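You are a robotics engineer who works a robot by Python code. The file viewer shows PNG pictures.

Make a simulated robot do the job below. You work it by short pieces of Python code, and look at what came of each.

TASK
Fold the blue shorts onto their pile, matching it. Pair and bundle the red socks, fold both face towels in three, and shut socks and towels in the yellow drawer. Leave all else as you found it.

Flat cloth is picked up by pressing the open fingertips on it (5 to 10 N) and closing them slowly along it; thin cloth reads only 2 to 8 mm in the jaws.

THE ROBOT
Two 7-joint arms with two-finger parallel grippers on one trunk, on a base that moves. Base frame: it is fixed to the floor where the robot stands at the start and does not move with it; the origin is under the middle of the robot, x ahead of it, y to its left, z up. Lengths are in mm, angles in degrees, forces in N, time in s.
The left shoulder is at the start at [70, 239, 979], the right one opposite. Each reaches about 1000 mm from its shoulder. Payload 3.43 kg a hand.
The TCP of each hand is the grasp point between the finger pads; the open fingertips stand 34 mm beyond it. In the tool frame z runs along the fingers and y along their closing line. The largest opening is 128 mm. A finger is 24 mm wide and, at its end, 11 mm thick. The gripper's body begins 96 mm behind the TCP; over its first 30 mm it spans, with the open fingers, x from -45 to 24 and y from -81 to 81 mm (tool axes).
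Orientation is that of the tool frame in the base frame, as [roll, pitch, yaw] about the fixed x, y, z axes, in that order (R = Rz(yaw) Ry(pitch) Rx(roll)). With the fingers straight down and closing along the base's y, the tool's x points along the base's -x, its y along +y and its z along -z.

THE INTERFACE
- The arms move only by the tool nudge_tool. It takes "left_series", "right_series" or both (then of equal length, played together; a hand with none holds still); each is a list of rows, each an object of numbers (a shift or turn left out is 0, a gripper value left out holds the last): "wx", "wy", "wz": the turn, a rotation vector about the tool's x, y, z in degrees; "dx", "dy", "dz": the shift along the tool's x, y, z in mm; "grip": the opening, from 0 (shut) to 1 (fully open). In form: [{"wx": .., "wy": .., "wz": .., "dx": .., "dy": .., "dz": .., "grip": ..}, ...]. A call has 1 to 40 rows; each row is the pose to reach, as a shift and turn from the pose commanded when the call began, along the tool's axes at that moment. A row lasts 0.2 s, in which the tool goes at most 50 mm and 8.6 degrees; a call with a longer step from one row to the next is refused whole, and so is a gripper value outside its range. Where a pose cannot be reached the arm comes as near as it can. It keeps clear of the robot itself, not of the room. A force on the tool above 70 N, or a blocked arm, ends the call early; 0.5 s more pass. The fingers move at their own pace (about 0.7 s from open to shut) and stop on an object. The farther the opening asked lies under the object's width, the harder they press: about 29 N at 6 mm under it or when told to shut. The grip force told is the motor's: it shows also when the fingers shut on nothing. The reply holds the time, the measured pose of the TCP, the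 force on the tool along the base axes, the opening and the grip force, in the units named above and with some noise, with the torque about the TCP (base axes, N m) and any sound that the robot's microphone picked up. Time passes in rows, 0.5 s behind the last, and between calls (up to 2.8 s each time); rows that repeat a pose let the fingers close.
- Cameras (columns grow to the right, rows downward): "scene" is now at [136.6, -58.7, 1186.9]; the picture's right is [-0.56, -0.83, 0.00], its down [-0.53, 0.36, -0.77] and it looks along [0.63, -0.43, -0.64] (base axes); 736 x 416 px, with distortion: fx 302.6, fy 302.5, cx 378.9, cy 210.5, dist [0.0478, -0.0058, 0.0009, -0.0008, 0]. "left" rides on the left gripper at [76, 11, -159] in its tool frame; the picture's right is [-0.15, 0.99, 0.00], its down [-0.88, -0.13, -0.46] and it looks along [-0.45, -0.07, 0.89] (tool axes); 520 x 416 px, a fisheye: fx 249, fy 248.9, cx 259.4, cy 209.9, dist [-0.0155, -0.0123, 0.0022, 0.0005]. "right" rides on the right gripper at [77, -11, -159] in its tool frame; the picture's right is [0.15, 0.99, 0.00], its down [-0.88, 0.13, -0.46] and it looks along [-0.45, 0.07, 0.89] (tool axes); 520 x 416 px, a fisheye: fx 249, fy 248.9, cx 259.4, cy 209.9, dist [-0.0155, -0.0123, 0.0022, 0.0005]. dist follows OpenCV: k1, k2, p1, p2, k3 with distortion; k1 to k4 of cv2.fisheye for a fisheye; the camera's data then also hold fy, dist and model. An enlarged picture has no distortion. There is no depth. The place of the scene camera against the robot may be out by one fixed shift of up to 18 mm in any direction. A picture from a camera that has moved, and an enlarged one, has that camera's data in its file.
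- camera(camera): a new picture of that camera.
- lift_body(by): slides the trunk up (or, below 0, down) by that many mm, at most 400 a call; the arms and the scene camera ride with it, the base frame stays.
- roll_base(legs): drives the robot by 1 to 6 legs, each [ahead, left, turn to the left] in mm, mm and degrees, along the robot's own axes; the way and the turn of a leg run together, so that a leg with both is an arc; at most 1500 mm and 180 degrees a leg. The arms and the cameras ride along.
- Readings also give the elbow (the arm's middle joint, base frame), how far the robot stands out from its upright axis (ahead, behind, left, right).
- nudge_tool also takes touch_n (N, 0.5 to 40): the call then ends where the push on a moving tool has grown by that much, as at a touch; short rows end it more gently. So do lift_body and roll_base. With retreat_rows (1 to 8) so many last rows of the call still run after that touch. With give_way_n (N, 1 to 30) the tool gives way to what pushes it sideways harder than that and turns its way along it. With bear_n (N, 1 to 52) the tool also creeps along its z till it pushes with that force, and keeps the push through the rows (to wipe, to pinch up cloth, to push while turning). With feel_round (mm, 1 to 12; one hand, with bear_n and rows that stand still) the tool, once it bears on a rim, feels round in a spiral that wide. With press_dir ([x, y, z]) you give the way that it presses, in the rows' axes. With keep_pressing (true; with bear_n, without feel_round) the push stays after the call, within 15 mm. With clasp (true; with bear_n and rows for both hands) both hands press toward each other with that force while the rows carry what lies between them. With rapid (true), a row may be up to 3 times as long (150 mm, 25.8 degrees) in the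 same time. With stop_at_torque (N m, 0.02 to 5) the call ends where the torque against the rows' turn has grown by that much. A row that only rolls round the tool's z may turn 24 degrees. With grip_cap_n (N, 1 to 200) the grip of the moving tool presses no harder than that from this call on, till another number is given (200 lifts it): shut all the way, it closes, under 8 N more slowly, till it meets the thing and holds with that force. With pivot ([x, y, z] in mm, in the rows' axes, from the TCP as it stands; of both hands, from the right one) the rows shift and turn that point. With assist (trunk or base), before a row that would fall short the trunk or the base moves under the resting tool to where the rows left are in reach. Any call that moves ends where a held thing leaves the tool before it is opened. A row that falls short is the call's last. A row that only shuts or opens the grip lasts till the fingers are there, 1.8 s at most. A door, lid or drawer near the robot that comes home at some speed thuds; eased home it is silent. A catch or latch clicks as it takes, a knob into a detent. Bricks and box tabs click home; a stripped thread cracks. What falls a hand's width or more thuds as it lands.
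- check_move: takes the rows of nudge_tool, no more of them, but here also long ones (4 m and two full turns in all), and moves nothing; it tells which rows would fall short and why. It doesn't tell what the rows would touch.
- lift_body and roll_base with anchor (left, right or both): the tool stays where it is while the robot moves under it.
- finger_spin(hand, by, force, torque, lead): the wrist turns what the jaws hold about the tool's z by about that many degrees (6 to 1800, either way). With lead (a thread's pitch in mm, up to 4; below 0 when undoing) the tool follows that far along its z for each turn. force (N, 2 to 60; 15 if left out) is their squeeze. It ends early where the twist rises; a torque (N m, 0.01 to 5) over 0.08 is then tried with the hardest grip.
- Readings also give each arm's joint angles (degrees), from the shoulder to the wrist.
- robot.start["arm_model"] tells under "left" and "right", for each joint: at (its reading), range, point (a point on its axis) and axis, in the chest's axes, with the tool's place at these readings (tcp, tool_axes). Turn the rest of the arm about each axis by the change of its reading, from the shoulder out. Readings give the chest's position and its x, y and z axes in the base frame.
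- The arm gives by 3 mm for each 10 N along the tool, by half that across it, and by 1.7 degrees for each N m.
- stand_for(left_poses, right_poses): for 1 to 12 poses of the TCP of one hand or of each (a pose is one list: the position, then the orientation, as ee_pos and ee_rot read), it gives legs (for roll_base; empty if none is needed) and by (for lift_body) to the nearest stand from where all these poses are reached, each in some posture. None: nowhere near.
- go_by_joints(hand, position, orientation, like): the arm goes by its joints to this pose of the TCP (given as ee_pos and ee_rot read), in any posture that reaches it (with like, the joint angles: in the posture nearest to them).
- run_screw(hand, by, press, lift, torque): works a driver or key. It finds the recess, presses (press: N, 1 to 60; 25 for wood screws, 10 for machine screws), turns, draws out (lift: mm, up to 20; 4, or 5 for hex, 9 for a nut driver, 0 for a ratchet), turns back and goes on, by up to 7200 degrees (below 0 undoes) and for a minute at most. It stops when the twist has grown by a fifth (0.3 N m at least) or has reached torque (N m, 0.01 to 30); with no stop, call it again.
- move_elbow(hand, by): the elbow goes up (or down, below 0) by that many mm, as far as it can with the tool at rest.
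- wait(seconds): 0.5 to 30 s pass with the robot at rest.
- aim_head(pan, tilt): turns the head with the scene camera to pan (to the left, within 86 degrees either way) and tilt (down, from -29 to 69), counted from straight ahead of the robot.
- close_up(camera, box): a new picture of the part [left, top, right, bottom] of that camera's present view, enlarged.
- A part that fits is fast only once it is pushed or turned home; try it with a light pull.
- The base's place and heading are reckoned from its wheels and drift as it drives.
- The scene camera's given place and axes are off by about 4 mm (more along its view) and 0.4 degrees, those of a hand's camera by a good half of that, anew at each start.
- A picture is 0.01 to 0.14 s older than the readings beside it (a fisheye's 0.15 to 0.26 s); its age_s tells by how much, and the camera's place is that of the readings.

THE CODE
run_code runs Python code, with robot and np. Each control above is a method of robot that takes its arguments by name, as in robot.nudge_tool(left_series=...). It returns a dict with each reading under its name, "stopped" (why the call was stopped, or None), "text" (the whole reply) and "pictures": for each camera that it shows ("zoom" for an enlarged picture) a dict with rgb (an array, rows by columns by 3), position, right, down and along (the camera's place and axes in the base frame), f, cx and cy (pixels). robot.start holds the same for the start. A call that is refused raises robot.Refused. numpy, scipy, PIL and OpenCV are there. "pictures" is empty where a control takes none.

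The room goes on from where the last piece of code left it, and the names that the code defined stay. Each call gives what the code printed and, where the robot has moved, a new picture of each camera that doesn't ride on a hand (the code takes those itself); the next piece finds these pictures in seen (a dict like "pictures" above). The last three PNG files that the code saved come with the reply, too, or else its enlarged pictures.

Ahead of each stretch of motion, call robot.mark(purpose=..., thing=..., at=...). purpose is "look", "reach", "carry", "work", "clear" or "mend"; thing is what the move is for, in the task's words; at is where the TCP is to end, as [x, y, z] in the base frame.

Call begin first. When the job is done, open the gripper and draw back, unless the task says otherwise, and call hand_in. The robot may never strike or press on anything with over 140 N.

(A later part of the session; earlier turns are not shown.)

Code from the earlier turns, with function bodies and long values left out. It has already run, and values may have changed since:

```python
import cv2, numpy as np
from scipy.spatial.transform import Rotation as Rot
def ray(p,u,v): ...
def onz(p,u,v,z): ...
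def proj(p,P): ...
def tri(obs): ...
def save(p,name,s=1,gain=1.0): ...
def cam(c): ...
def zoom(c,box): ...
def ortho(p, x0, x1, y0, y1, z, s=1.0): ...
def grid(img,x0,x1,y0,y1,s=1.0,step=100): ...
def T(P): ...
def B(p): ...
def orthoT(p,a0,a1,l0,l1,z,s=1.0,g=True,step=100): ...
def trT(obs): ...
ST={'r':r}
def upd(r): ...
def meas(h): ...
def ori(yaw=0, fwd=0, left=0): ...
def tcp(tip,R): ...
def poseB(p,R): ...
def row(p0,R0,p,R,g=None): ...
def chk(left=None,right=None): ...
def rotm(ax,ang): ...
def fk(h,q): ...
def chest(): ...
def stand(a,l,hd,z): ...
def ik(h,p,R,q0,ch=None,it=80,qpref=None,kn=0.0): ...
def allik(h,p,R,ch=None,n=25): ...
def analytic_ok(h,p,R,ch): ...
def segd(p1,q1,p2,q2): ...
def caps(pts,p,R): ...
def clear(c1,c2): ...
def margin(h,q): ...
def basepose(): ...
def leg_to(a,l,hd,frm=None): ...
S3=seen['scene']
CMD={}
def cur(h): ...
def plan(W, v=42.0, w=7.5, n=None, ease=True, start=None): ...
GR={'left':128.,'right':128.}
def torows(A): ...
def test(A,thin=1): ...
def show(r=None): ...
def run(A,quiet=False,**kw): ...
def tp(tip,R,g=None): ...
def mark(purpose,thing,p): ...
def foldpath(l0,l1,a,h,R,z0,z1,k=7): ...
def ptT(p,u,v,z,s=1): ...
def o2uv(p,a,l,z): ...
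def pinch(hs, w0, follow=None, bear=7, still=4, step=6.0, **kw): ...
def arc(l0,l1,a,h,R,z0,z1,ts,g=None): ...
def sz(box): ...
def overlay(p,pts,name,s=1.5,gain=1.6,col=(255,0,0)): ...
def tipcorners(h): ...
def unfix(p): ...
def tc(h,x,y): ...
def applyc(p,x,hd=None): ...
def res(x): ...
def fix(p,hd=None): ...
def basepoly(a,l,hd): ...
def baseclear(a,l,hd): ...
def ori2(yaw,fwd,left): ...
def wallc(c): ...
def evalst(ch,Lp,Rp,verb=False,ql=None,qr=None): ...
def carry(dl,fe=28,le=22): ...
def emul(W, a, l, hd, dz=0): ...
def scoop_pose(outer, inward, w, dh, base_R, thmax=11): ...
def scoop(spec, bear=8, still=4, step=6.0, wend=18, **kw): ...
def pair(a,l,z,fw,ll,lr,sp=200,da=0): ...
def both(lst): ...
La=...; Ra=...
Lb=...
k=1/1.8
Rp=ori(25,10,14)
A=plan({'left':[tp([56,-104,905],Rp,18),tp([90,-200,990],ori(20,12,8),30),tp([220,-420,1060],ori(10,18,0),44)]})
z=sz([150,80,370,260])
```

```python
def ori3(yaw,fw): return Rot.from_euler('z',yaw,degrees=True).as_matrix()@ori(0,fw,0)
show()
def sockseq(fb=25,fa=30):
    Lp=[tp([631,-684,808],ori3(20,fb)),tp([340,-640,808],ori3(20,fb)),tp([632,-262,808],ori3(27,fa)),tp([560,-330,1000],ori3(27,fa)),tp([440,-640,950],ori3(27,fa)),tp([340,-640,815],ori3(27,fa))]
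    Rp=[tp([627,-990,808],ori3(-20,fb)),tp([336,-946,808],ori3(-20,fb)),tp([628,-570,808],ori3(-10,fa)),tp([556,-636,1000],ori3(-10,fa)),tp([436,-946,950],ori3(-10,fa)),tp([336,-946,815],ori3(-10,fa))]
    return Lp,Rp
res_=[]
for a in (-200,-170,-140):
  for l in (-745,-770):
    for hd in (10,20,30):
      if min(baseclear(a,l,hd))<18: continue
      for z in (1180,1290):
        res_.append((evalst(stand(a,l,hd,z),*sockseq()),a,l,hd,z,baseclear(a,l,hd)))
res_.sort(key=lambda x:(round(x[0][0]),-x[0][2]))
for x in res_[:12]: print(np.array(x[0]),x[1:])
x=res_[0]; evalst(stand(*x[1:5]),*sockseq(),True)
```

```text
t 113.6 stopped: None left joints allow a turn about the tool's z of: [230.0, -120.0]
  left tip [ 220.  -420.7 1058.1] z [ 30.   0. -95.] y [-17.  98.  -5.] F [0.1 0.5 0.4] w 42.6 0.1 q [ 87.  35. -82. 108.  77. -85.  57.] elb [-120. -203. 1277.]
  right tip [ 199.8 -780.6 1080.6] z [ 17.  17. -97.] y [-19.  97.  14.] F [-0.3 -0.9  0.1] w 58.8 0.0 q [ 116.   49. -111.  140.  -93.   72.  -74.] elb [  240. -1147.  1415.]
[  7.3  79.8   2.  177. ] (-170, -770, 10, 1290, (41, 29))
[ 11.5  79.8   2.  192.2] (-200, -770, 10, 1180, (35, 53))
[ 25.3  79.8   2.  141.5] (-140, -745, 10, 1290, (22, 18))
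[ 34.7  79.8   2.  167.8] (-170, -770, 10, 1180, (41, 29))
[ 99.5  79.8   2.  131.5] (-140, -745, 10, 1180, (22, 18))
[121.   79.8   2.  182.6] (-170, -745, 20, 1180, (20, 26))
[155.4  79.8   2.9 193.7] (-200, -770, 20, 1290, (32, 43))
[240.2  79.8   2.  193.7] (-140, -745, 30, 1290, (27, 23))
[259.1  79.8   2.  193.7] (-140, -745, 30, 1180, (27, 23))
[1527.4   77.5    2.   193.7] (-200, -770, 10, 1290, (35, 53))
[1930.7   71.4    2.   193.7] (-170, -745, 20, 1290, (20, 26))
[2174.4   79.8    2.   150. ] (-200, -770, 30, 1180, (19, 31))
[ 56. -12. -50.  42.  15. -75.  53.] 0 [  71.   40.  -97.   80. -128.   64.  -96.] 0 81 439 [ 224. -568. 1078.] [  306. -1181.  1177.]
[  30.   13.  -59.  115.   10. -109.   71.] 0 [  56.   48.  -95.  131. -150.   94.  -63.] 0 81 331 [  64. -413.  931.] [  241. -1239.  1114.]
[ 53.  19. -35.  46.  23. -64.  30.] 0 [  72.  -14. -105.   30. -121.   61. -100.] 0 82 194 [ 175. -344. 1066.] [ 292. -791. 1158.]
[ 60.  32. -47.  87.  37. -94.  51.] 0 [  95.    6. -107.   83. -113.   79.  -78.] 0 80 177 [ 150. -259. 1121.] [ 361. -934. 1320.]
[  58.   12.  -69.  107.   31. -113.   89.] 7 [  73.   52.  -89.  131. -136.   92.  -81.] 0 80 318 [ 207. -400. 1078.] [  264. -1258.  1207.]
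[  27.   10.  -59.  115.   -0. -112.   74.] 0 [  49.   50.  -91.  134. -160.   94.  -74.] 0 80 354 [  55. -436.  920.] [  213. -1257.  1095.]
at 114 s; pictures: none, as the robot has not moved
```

```python
CUF=np.array([150,-480.]); TOE=CUF+[-4,-307]
def sockseq(fb=22,fa=30,fn=4):
    Lp=[tp([560,-640,900],ori3(22,fb)),tp([631,-684,808],ori3(22,fb)),tp([400,-590,880],ori3(22,12)),tp([*CUF,812],ori3(22,fn)),tp([400,-380,950],ori3(25,20)),tp([632,-262,808],ori3(25,fa)),tp([560,-300,1010],ori3(25,20)),tp([250,-480,950],ori3(25,fn)),tp([*CUF,815],ori3(25,fn))]
    Rp=[tp([560,-946,900],ori3(-20,fb)),tp([627,-990,808],ori3(-20,fb)),tp([396,-896,880],ori3(-20,12)),tp([*TOE,812],ori3(-20,fn)),tp([400,-686,950],ori3(-10,20)),tp([628,-570,808],ori3(-5,fa+3)),tp([556,-606,1010],ori3(-5,20)),tp([246,-786,950],ori3(-5,fn)),tp([*TOE,815],ori3(-5,fn))]
    return Lp,Rp
Lp,Rp=sockseq()
for st_ in [(-190,-770,10,0),(-170,-770,10,0),(-170,-765,14,-30),(-150,-755,10,0),(-190,-770,12,-50)]:
    A=plan(emul({'left':Lp,'right':Rp},*st_))
    print(st_,baseclear(*st_[:3]),len(A['left']),test(A,int(np.ceil(len(A['left'])/36))))
```

```text
(-190, -770, 10, 0) (37, 45) 71 every row is in reach
(-170, -770, 10, 0) (41, 29) 70 every row is in reach
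(-170, -765, 14, -30) (38, 27) 70 right hand would fall short: row 33, 34, 35 (row 33: joint 4 at its end (1 is at the shoulder); short by 17.0 mm and 0.0 degrees; another posture of the arm reaches the last pose; with assist the robot looks for a place from which the rows are in reach)
(-150, -755, 10, 0) (30, 21) 70 every row is in reach
(-190, -770, 12, -50) (38, 44) 70 every row is in reach
at 114 s; pictures: scene
```

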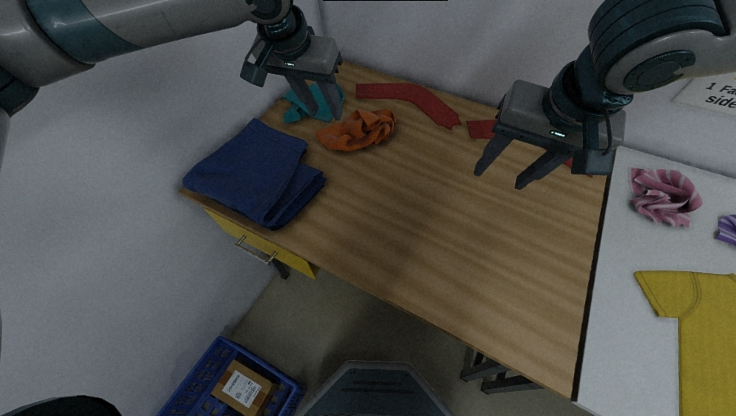

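```python
print([baseclear(*(np.array(basepose())*(1-t)+np.array([-185,-772,10])*t)) for t in np.linspace(0,1,6)])
mark('reach','red socks',[631,-684,845])
upd(robot.roll_base(legs=[leg_to(-185,-772,10)])); CMD.clear(); print(ST['r']['stopped'],basepose())
z=sz([240,60,580,230]); save(orthoT(z,500,820,-1100,-150,804,1.25,step=50),'a.png')
Ls=cam('left'); save(Ls,'b.png',2,1.6)
```

```text
[(52, 123), (43, 105), (36, 87), (42, 70), (43, 54), (40, 40)]
None [-180.2 -766.1   10.6]
at 116 s; pictures: scene, a.png, b.png
```

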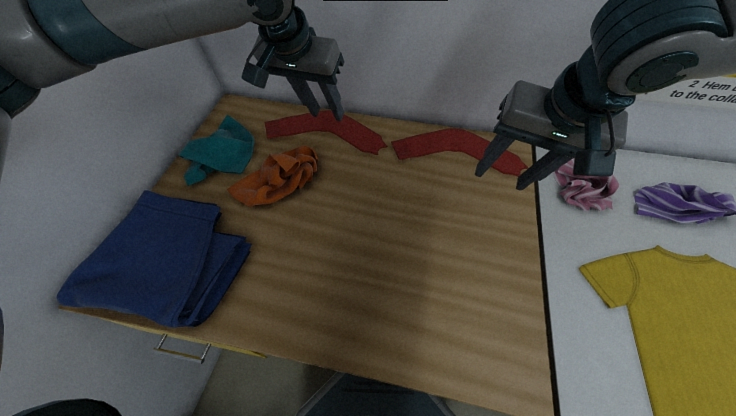

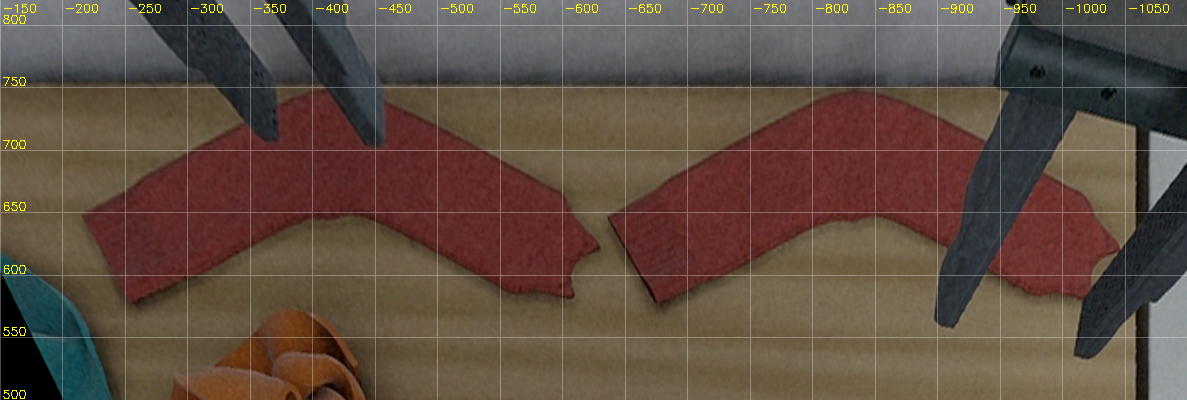

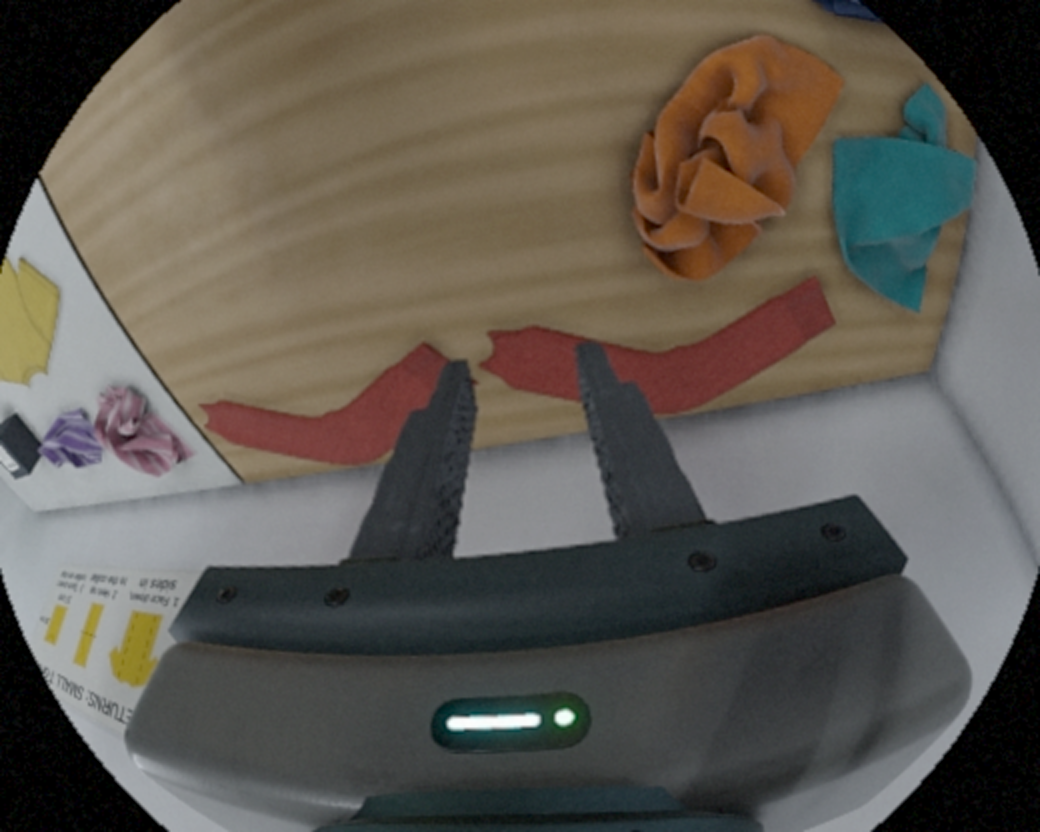

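```python
Zt0=sz([165,95,335,220]); Lt0=Ls
Rl=ori3(26,20);Rr=ori3(-24,20)
W={'left':[tp([580,-655,920],ori3(22,20),40),tp([635,-686,840],Rl,40),tp([636,-686,812],Rl,40)],
   'right':[tp([560,-975,920],ori3(-18,20),40),tp([634,-990,840],Rr,40),tp([635,-990,812],Rr,40)]}
A=plan(W); t=test(A); print(len(A['left']),t)
if t.startswith('every'):
    run(A,quiet=True)
    mark('work','red socks',[625,-686,838])
    pinch(['left','right'],40,bear=7,still=3)
    save(zoom('left',[150,90,370,266]),'a.png',1.2,1.7);save(zoom('right',[150,90,370,266]),'b.png',1.2,1.7)
```

```text
13 every row is in reach
t 120.2 stopped: None left hand out of reach, approached as far as the arm can: row 2 (row 2: the arm is stretched; short by 0.0 mm and 0.0 degrees) left joints allow a turn about the tool's z of: [0.0, 0.0] right joints allow a turn about the tool's z of: [280.0, -80.0]
  left tip [ 638.8 -686.6  808.1] z [ 31.  15. -94.] y [-44.  90.   0.] F [ 0.3 -0.6  0.6] w 42.6 0.1 q [ 71. -18. -87.  16.  58. -63.  58.] elb [ 244. -617. 1161.]
  right tip [ 635.2 -989.5  808.8] z [ 31. -14. -94.] y [41. 91.  0.] F [0.4 1.1 0.7] w 39.9 0.0 q [  85.   35. -119.   73. -108.   54.  -94.] elb [  331. -1145.  1243.]
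at 120 s; pictures: scene, a.png, b.png
```

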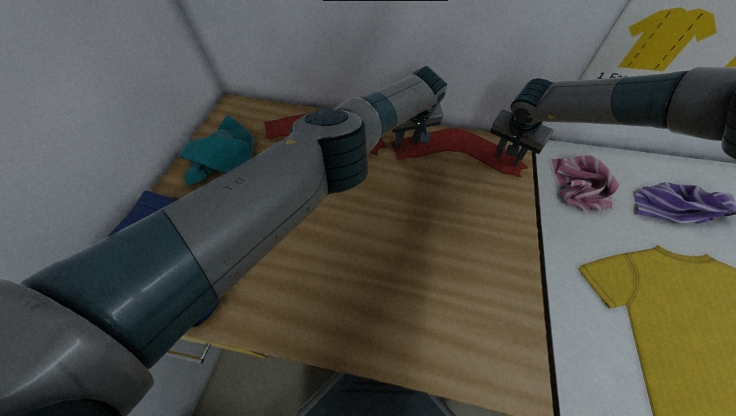

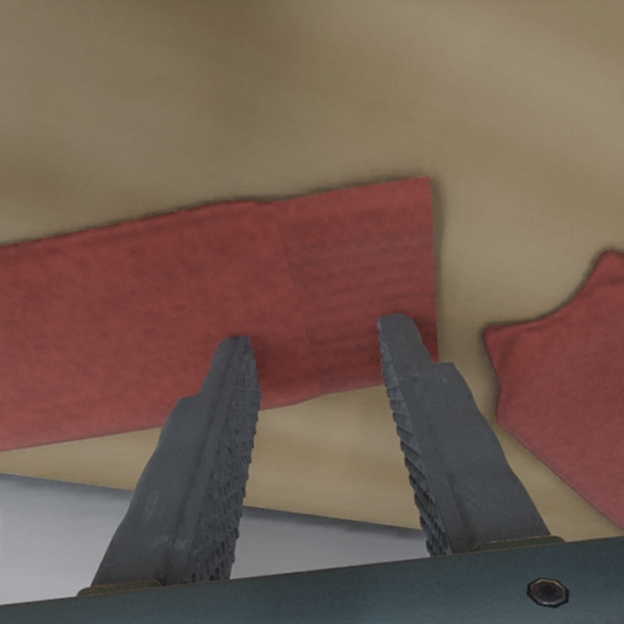

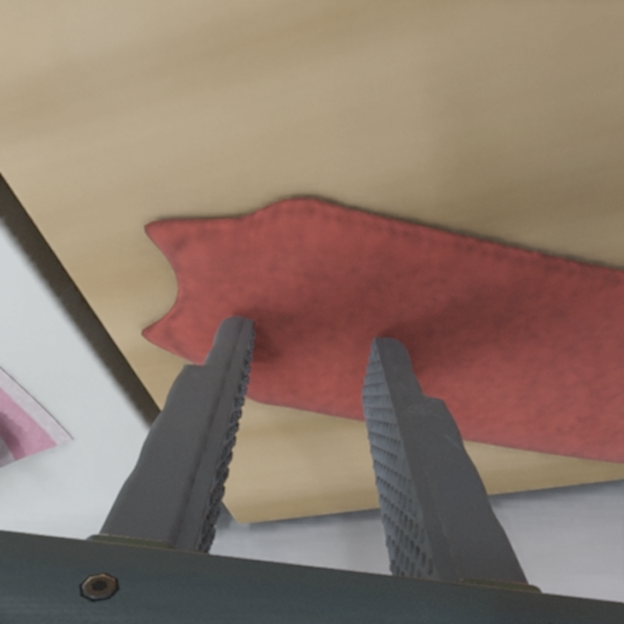

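```python
GR.update(left=40,right=40)
Rl=ori3(26,28)
A={'left':[tp([637,-686,811],ori3(26,24)),tp([636,-686,811.5],Rl)]}
print(test(A)); run(A,quiet=True)
pinch(['left','right'],40,bear=7,still=3)
save(zoom('left',[150,90,370,266]),'a.png',1.2,1.7);save(zoom('right',[150,90,370,266]),'b.png',1.2,1.7)
```

```text
every row is in reach
t 125.4 stopped: None left joints allow a turn about the tool's z of: [250.0, -110.0] right joints allow a turn about the tool's z of: [280.0, -80.0]
  left tip [ 637.6 -682.3  807.8] z [ 42.  21. -88.] y [-44.  90.   0.] F [-0.3 -0.6  7.8] w 3.4 29.2 q [ 70. -11. -93.  36.  49. -65.  75.] elb [ 248. -560. 1145.]
  right tip [ 637.7 -990.   805.6] z [ 31. -14. -94.] y [41. 91.  0.] F [-1.1  1.3  6.7] w 3.1 29.4 q [  84.   34. -119.   72. -108.   54.  -95.] elb [  331. -1141.  1238.]
at 125 s; pictures: scene, a.png, b.png
```

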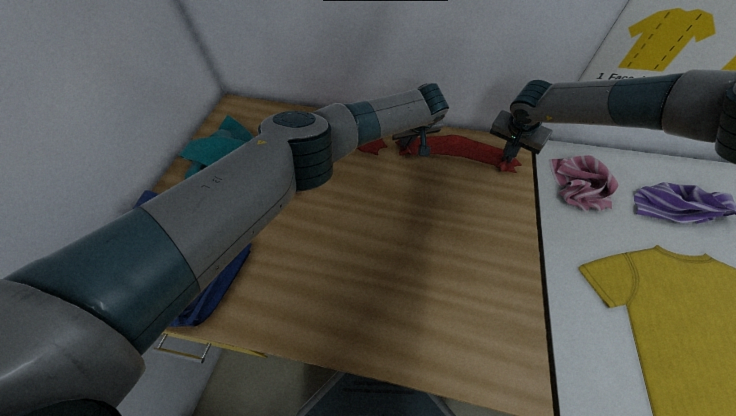

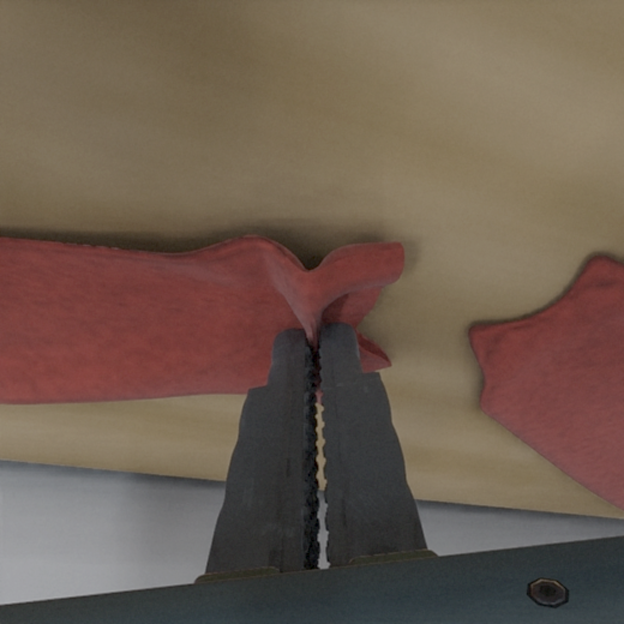

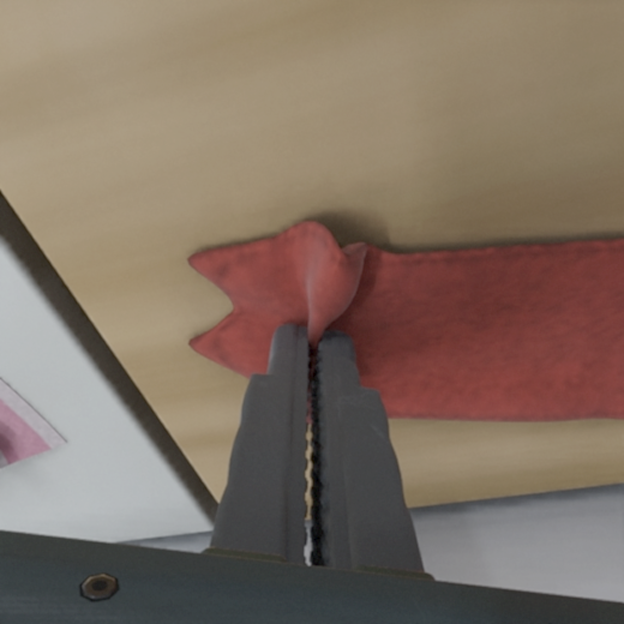

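```python
SP=286
def sp(a,l,z,fl,fr,yl=26,yr=-24,g=0,s=SP): return tp([a,l,z],ori3(yl,fl),g),tp([a,l-s,z],ori3(yr,fr),g)
P=[sp(625,-686,828,27,20,s=298),sp(480,-590,850,20,16),sp(310,-497,845,14,11),sp(200,-490,828,11,9),sp(160,-490,810,10,8)]
A=plan(both(P),v=40); t=test(A); print(len(A['left']),t)
if t.startswith('every'):
    mark('carry','red socks',[160,-490,843])
    run(A,quiet=True)
    A0={h:[(cur(h)[0],cur(h)[1],g) for g in (16,30,40)] for h in A}
    GRs=dict(GR);GR.update(left=40,right=40)
    W={'left':[tp([160,-490,850],ori3(26,10),40),tp([360,-400,960],ori3(26,20),40),tp([560,-290,930],ori3(26,30),40),tp([632,-266,850],ori3(26,31),40)],
       'right':[tp([160,-776,850],ori3(-24,8),40),tp([360,-700,960],ori3(-16,22),40),tp([560,-595,930],ori3(-8,33),40),tp([630,-570,850],ori3(-6,35),40)]}
    A1=plan(W);GR.update(GRs)
    A={h:A0[h]+A1[h] for h in A0}
    A_={h:A[h]+[(A[h][-1][0]+[8,0,-46],A[h][-1][1],None)] for h in A}
    t=test(A_); print(len(A['left']),t)
    save(orthoT(sz([230,190,520,400]),0,400,-900,-380,804,2,step=50),'a.png')
```

```text
16 every row is in reach
21 every row is in reach
at 129 s; pictures: scene, a.png
```

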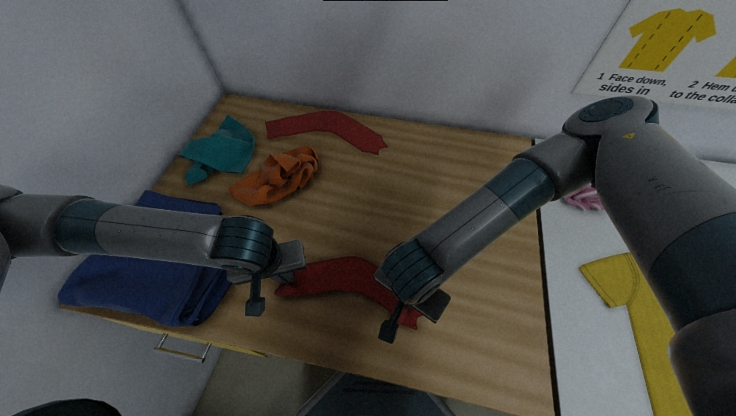

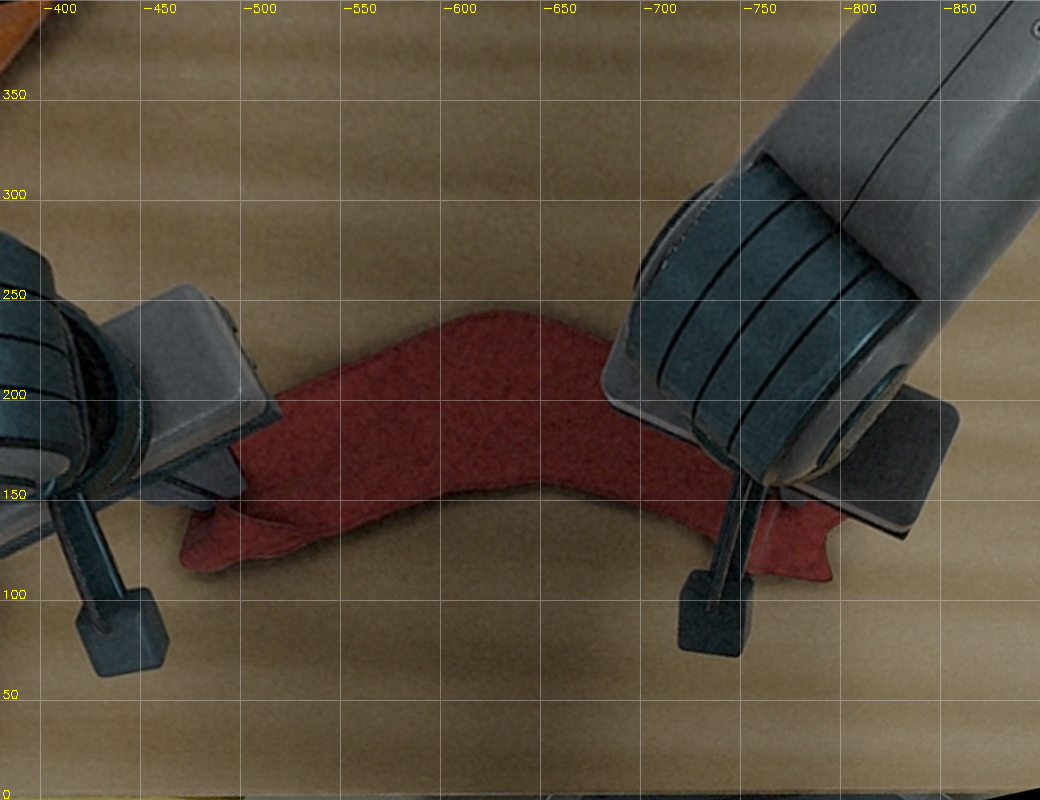

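```python
W['left']=W['left'][:3]+[tp([634,-264,845],ori3(26,31),40),tp([636,-263,812.5],ori3(26,31),40)]
W['right']=W['right'][:3]+[tp([633,-571,845],ori3(-6,35),40),tp([636,-571,813.5],ori3(-6,35),40)]
GR.update(left=40,right=40);A1=plan(W);GR.update(GRs)
A={h:A0[h]+A1[h] for h in A0}; t=test(A); print(len(A['left']),t)
if t.startswith('every'):
    mark('reach','red socks',[620,-270,842])
    run(A)
    save(orthoT(sz([230,190,520,400]),0,400,-900,-380,804,2,step=50),'c.png')
    save(zoom('left',[130,70,390,278]),'a.png',1.2,1.7);save(zoom('right',[130,70,390,278]),'b.png',1.2,1.7)
```

```text
22 every row is in reach
t 149.5 stopped: None left joints allow a turn about the tool's z of: [220.0, -180.0] right joints allow a turn about the tool's z of: [280.0, -80.0]
  left tip [ 634.4 -260.6  808.7] z [ 46.  22. -86.] y [-44.  90.  -0.] F [ 0.5 -0.5  4.1] w 40.3 0.7 q [ 69.  26. -86.  46.  56. -50.  49.] elb [ 184. -296. 1149.]
  right tip [ 635.1 -571.7  809.2] z [ 57.  -6. -82.] y [10. 99.  0.] F [0.8 0.6 1.5] w 40.1 0.1 q [  76.  -11. -116.   40. -121.   57.  -92.] elb [ 305. -813. 1175.]
at 149 s; pictures: scene, c.png, a.png, b.png
```

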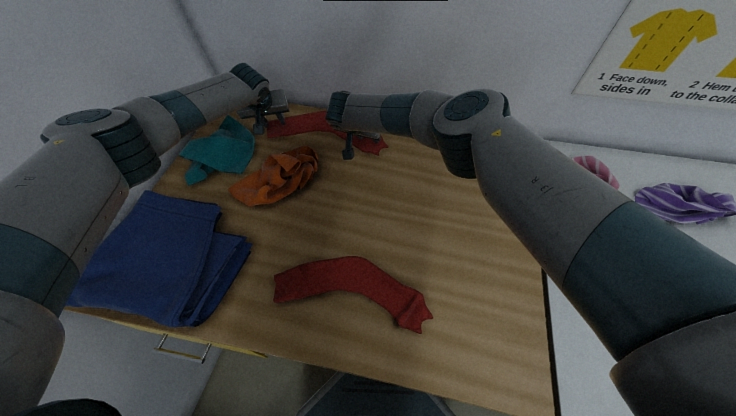

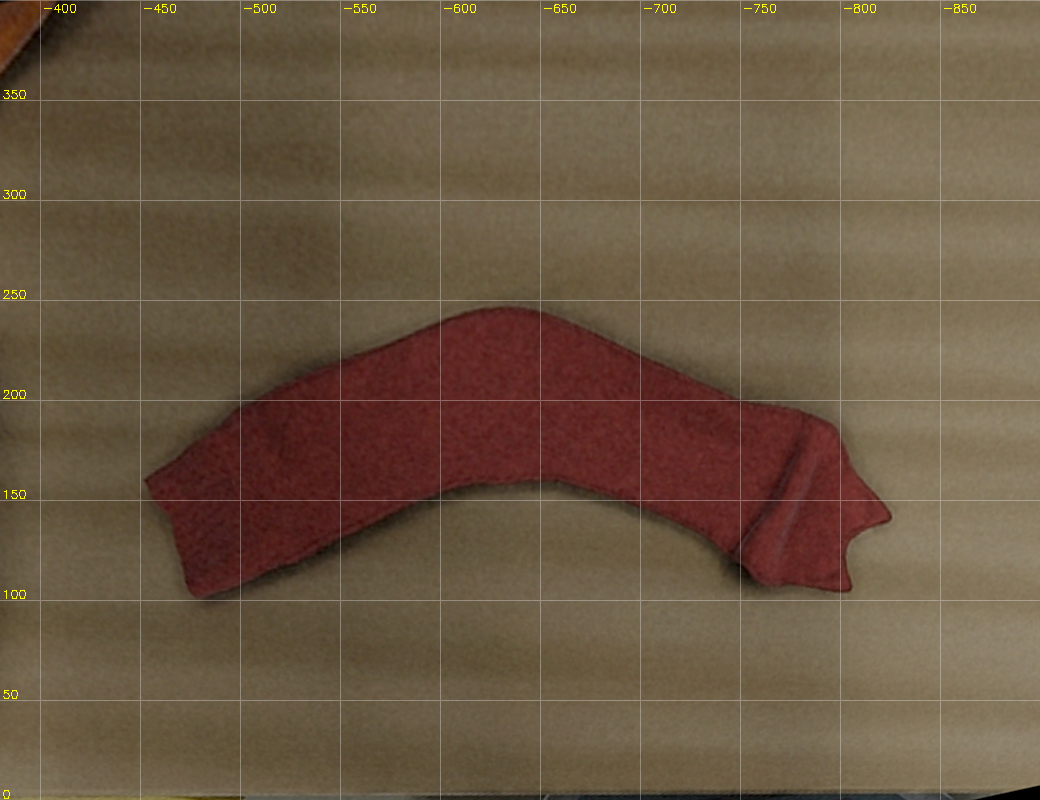

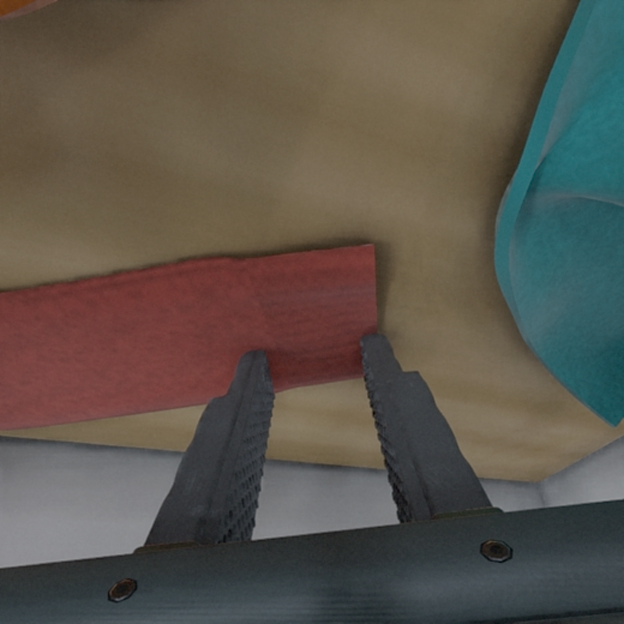

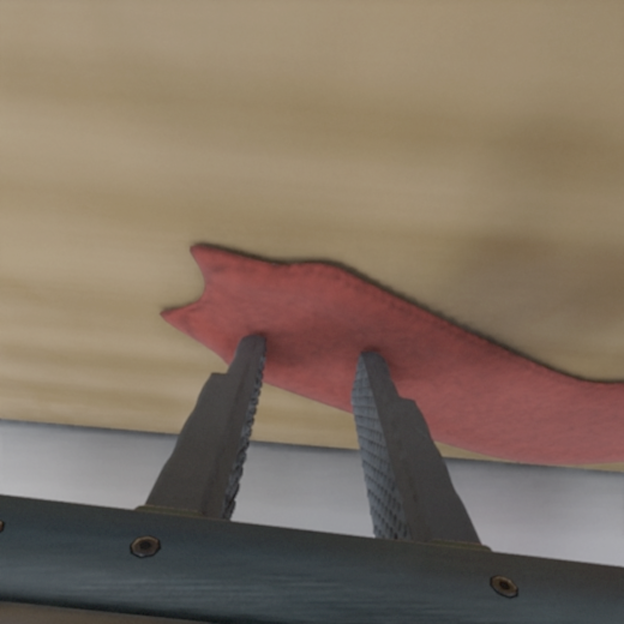

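```python
mark('work','red socks',[620,-270,838])
pinch(['left','right'],40,bear=7,still=2)
r=ST['r']
if r['left_gripper_width']>1.5 and r['right_gripper_width']>1.5:
    P=[sp(632,-268,850,30,34,yr=-6,s=296),sp(570,-340,985,25,27,yr=-6),sp(400,-470,975,15,16,yr=-6),sp(262,-487,925,10,10,yr=-6)]
    A=plan(both(P),v=40); t=test(A); print(len(A['left']),t)
    if t.startswith('every'):
        mark('carry','red socks',[160,-487,850])
        run(A)
        Zk=sz([230,150,520,380]);Lk=cam('left');Rk=cam('right')
        save(Zk,'c.png',1.5,1.8);save(Lk,'a.png',1.6,1.7);save(Rk,'b.png',1.6,1.7)
```

```text
t 153.9 stopped: None left joints allow a turn about the tool's z of: [220.0, -140.0] right joints allow a turn about the tool's z of: [280.0, -80.0]
  left tip [ 635.5 -260.   808.5] z [ 46.  22. -86.] y [-44.  90.  -1.] F [-1.2 -1.4  8. ] w 2.9 29.0 q [ 69.  26. -86.  44.  57. -49.  47.] elb [ 186. -301. 1148.]
  right tip [ 637.6 -570.3  808.3] z [ 57.  -6. -82.] y [ 10. 100.  -0.] F [-0.8  1.8  6.6] w 3.1 29.0 q [  75.  -12. -116.   38. -121.   56.  -93.] elb [ 301. -808. 1171.]
17 every row is in reach
t 158.8 stopped: None left joints allow a turn about the tool's z of: [290.0, -80.0] right joints allow a turn about the tool's z of: [240.0, -140.0]
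  left tip [ 262.1 -489.2  919.9] z [ 15.   8. -99.] y [-44.  90.   1.] F [-0.1 -0.3  0.5] w 2.9 28.7 q [ 72.  44. -87. 131.  64. -94. 102.] elb [ 105. -193. 1190.]
  right tip [ 262.5 -772.8  922.3] z [ 17.  -1. -99.] y [11. 99.  0.] F [ 0.3 -0.2  0.1] w 3.1 28.9 q [  91.   24. -110.  134. -112.   81.  -51.] elb [  355. -1063.  1283.]
at 159 s; pictures: scene, c.png, a.png, b.png
```

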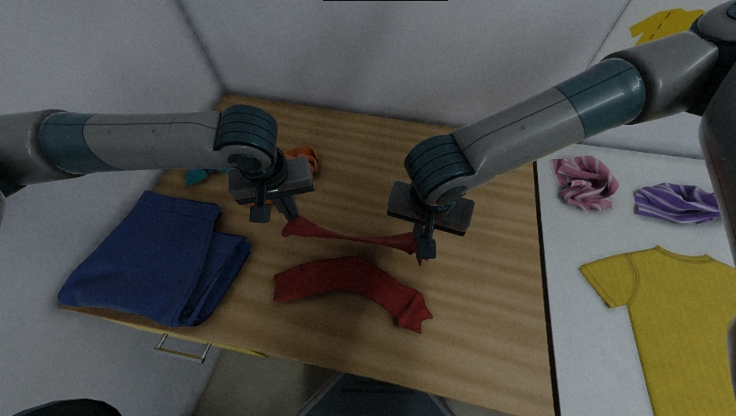

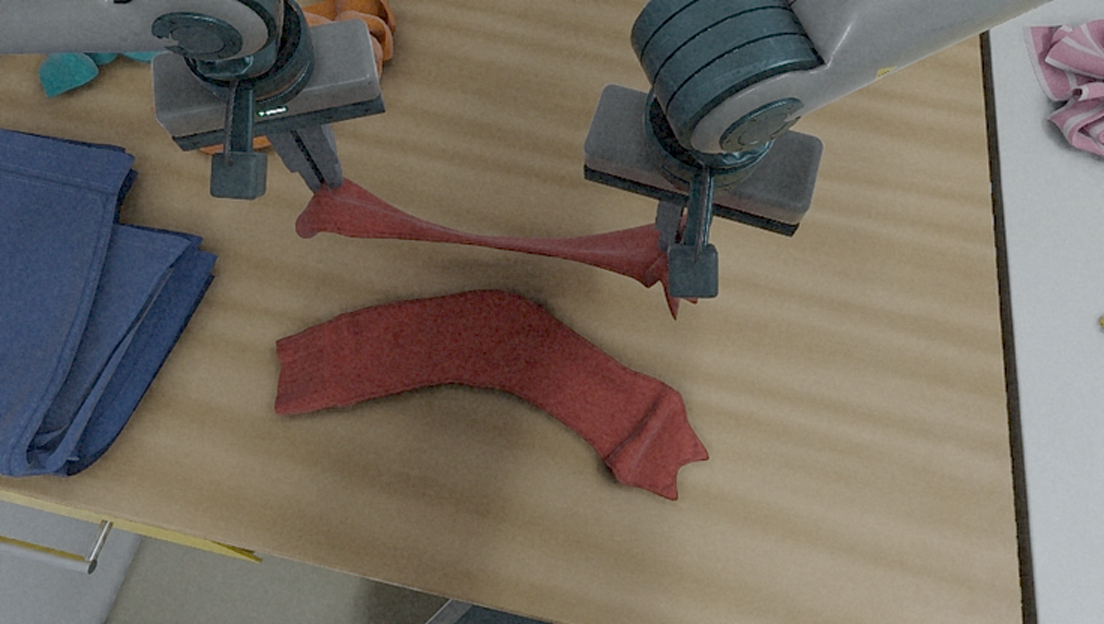

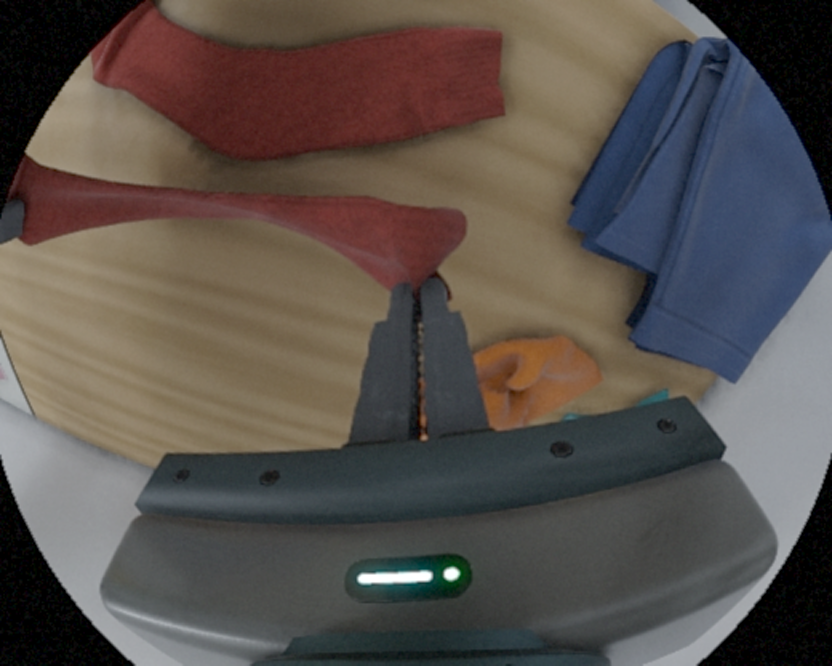

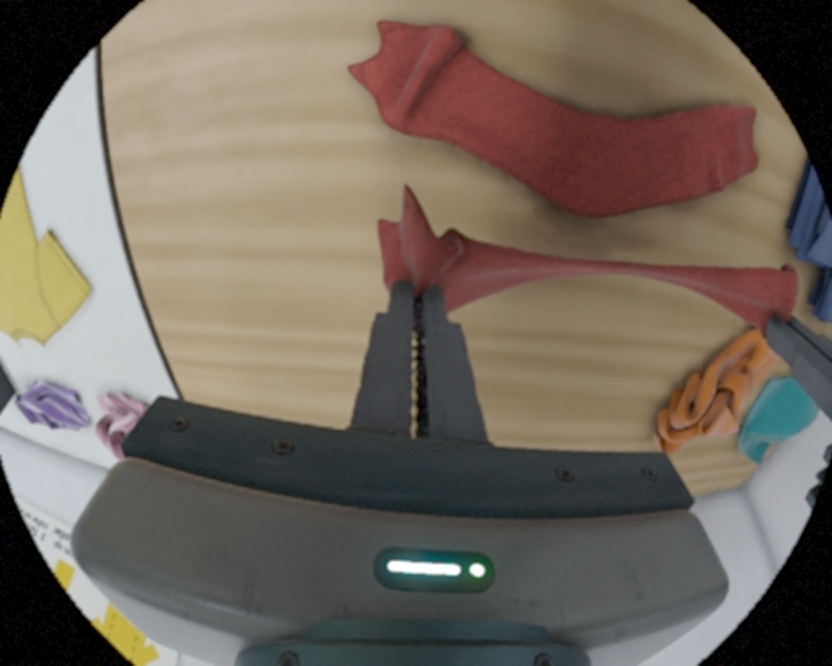

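```python
P=[sp(225,-488,893,10,9,yr=-6),sp(185,-488,858,10,9,yr=-6),sp(158,-488,820,10,9,yr=-6)]
A=plan(both(P),v=24); t=test(A); print(len(A['left']),t)
if t.startswith('every'):
    run(A)
    save(orthoT(sz([230,190,520,400]),0,400,-900,-380,806,2,step=50),'c.png')
    save(cam('left'),'a.png',1.6,1.7);save(cam('right'),'b.png',1.6,1.7)
```

```text
9 every row is in reach
t 161.1 stopped: None left joints allow a turn about the tool's z of: [310.0, -90.0] right joints allow a turn about the tool's z of: [230.0, -160.0]
  left tip [ 157.9 -489.7  815.3] z [ 15.   8. -99.] y [-44.  90.   0.] F [ 0.4 -0.2  0.7] w 2.9 29.2 q [ 58.  48. -97. 139.  43. -91. 110.] elb [  50. -183. 1120.]
  right tip [ 157.9 -773.2  817.9] z [ 15.  -2. -99.] y [11. 99. -0.] F [ 0.2 -0.1 -0.2] w 3.1 29.0 q [  75.   15. -120.  137. -130.   87.  -34.] elb [  343. -1004.  1167.]
at 161 s; pictures: scene, c.png, a.png, b.png
```

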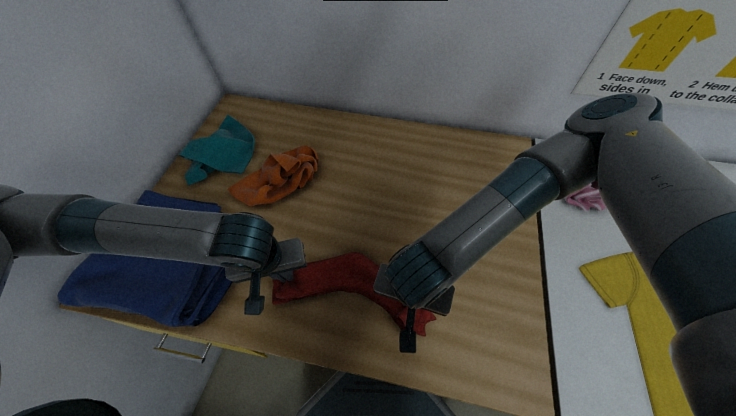

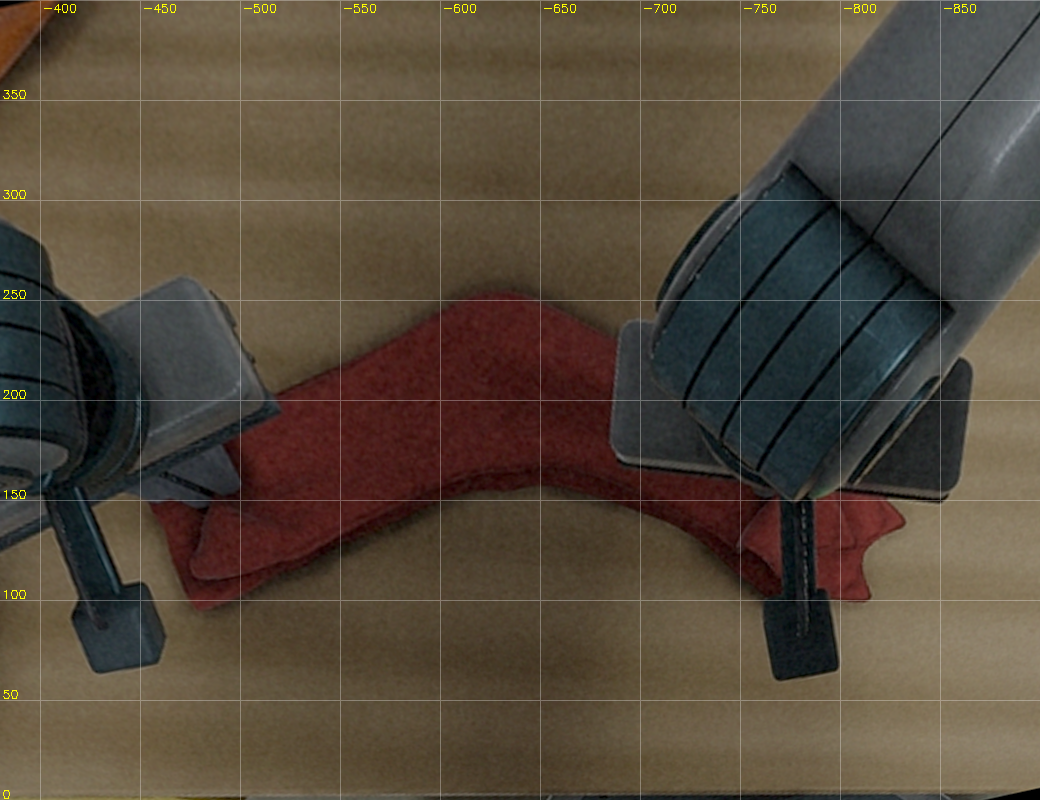

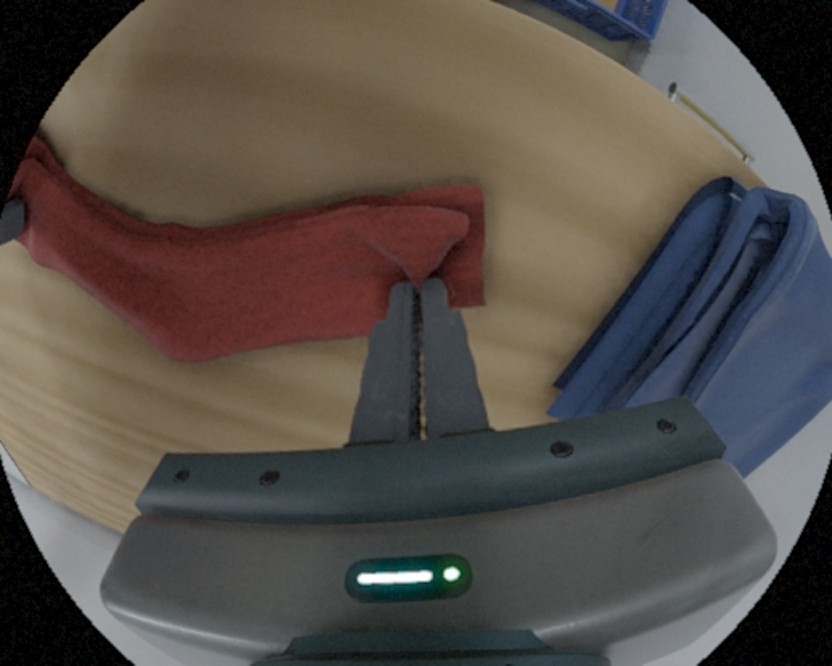

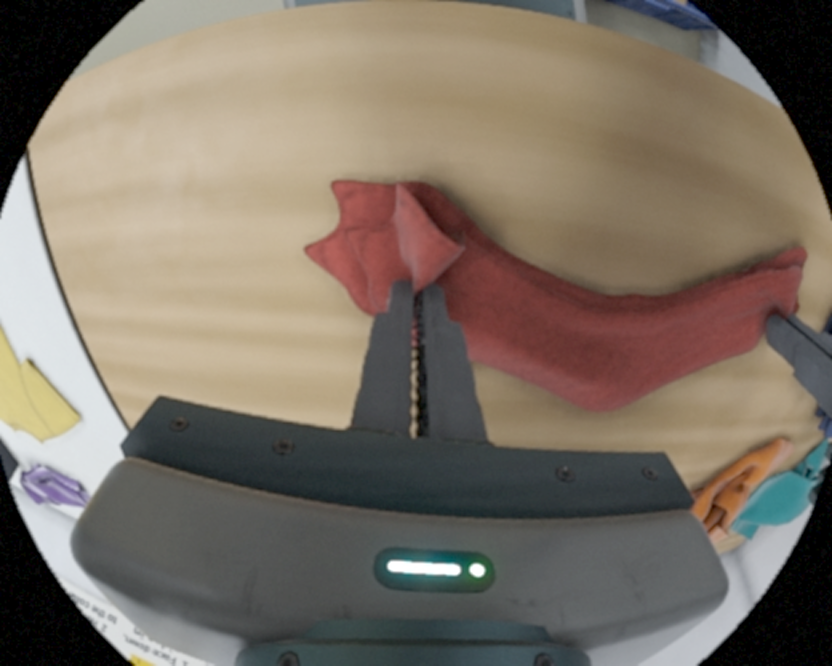

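```python
def release(hs,gs):
    return {h:[(cur(h)[0],cur(h)[1],g) for g in gs] for h in hs}
def chain(*parts):
    return {h:sum([p[h] for p in parts],[]) for h in parts[0]}
def plan_after(A,W,**kw):
    G=dict(GR)
    for h in A:
        gs=[x[2] for x in A[h] if x[2] is not None]
        if gs: GR[h]=gs[-1]
    o=plan(W,start={h:A[h][-1][:2] for h in A},**kw); GR.update(G); return o
l_,r_=sp(151,-485,815,10,9,yr=-10,s=296)
A0={'left':[l_]+[(l_[0],l_[1],g) for g in (16,30,42)],'right':[r_]+[(r_[0],r_[1],g) for g in (16,30,42)]}
Rt=ori3(-22,-8)
A1=plan_after(A0,{'left':[tp([152,-484,860],ori3(26,8),42),tp([300,-340,1010],ori3(10,8),50)],'right':[tp([150,-783,845],ori3(-12,4),50),tp([134,-796,868],Rt,70)]})
A=chain(A0,A1); t=test(A); print(len(A['left']),t)
if t.startswith('every'):
    mark('clear','red socks',[134,-796,900])
    run(A)
    Rk=cam('right')
    save(orthoT(sz([230,190,520,400]),0,400,-900,-380,806,2,step=50),'c.png'); save(orthoT(Rk,0,300,-900,-550,806,2.6,step=50),'a.png'); save(Rk,'b.png',1.6,1.7)
```

```text
15 every row is in reach
t 165.0 stopped: None left joints allow a turn about the tool's z of: [230.0, -110.0] right joints allow a turn about the tool's z of: [220.0, -160.0]
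  left tip [ 300.2 -341.7 1005.3] z [ 13.   3. -99.] y [-18.  98.   1.] F [-0.5 -0.2  0.1] w 48.9 0.1 q [ 82.  61. -82. 120.  80. -89.  58.] elb [   9. -123. 1261.]
  right tip [ 133.9 -795.1  866. ] z [-13.   5. -99.] y [38. 93. -0.] F [ 0.1 -0.2 -0.8] w 68.0 0.1 q [  77.   28. -110.  140. -113.   76.  -33.] elb [  336. -1097.  1191.]
at 165 s; pictures: scene, c.png, a.png, b.png
```

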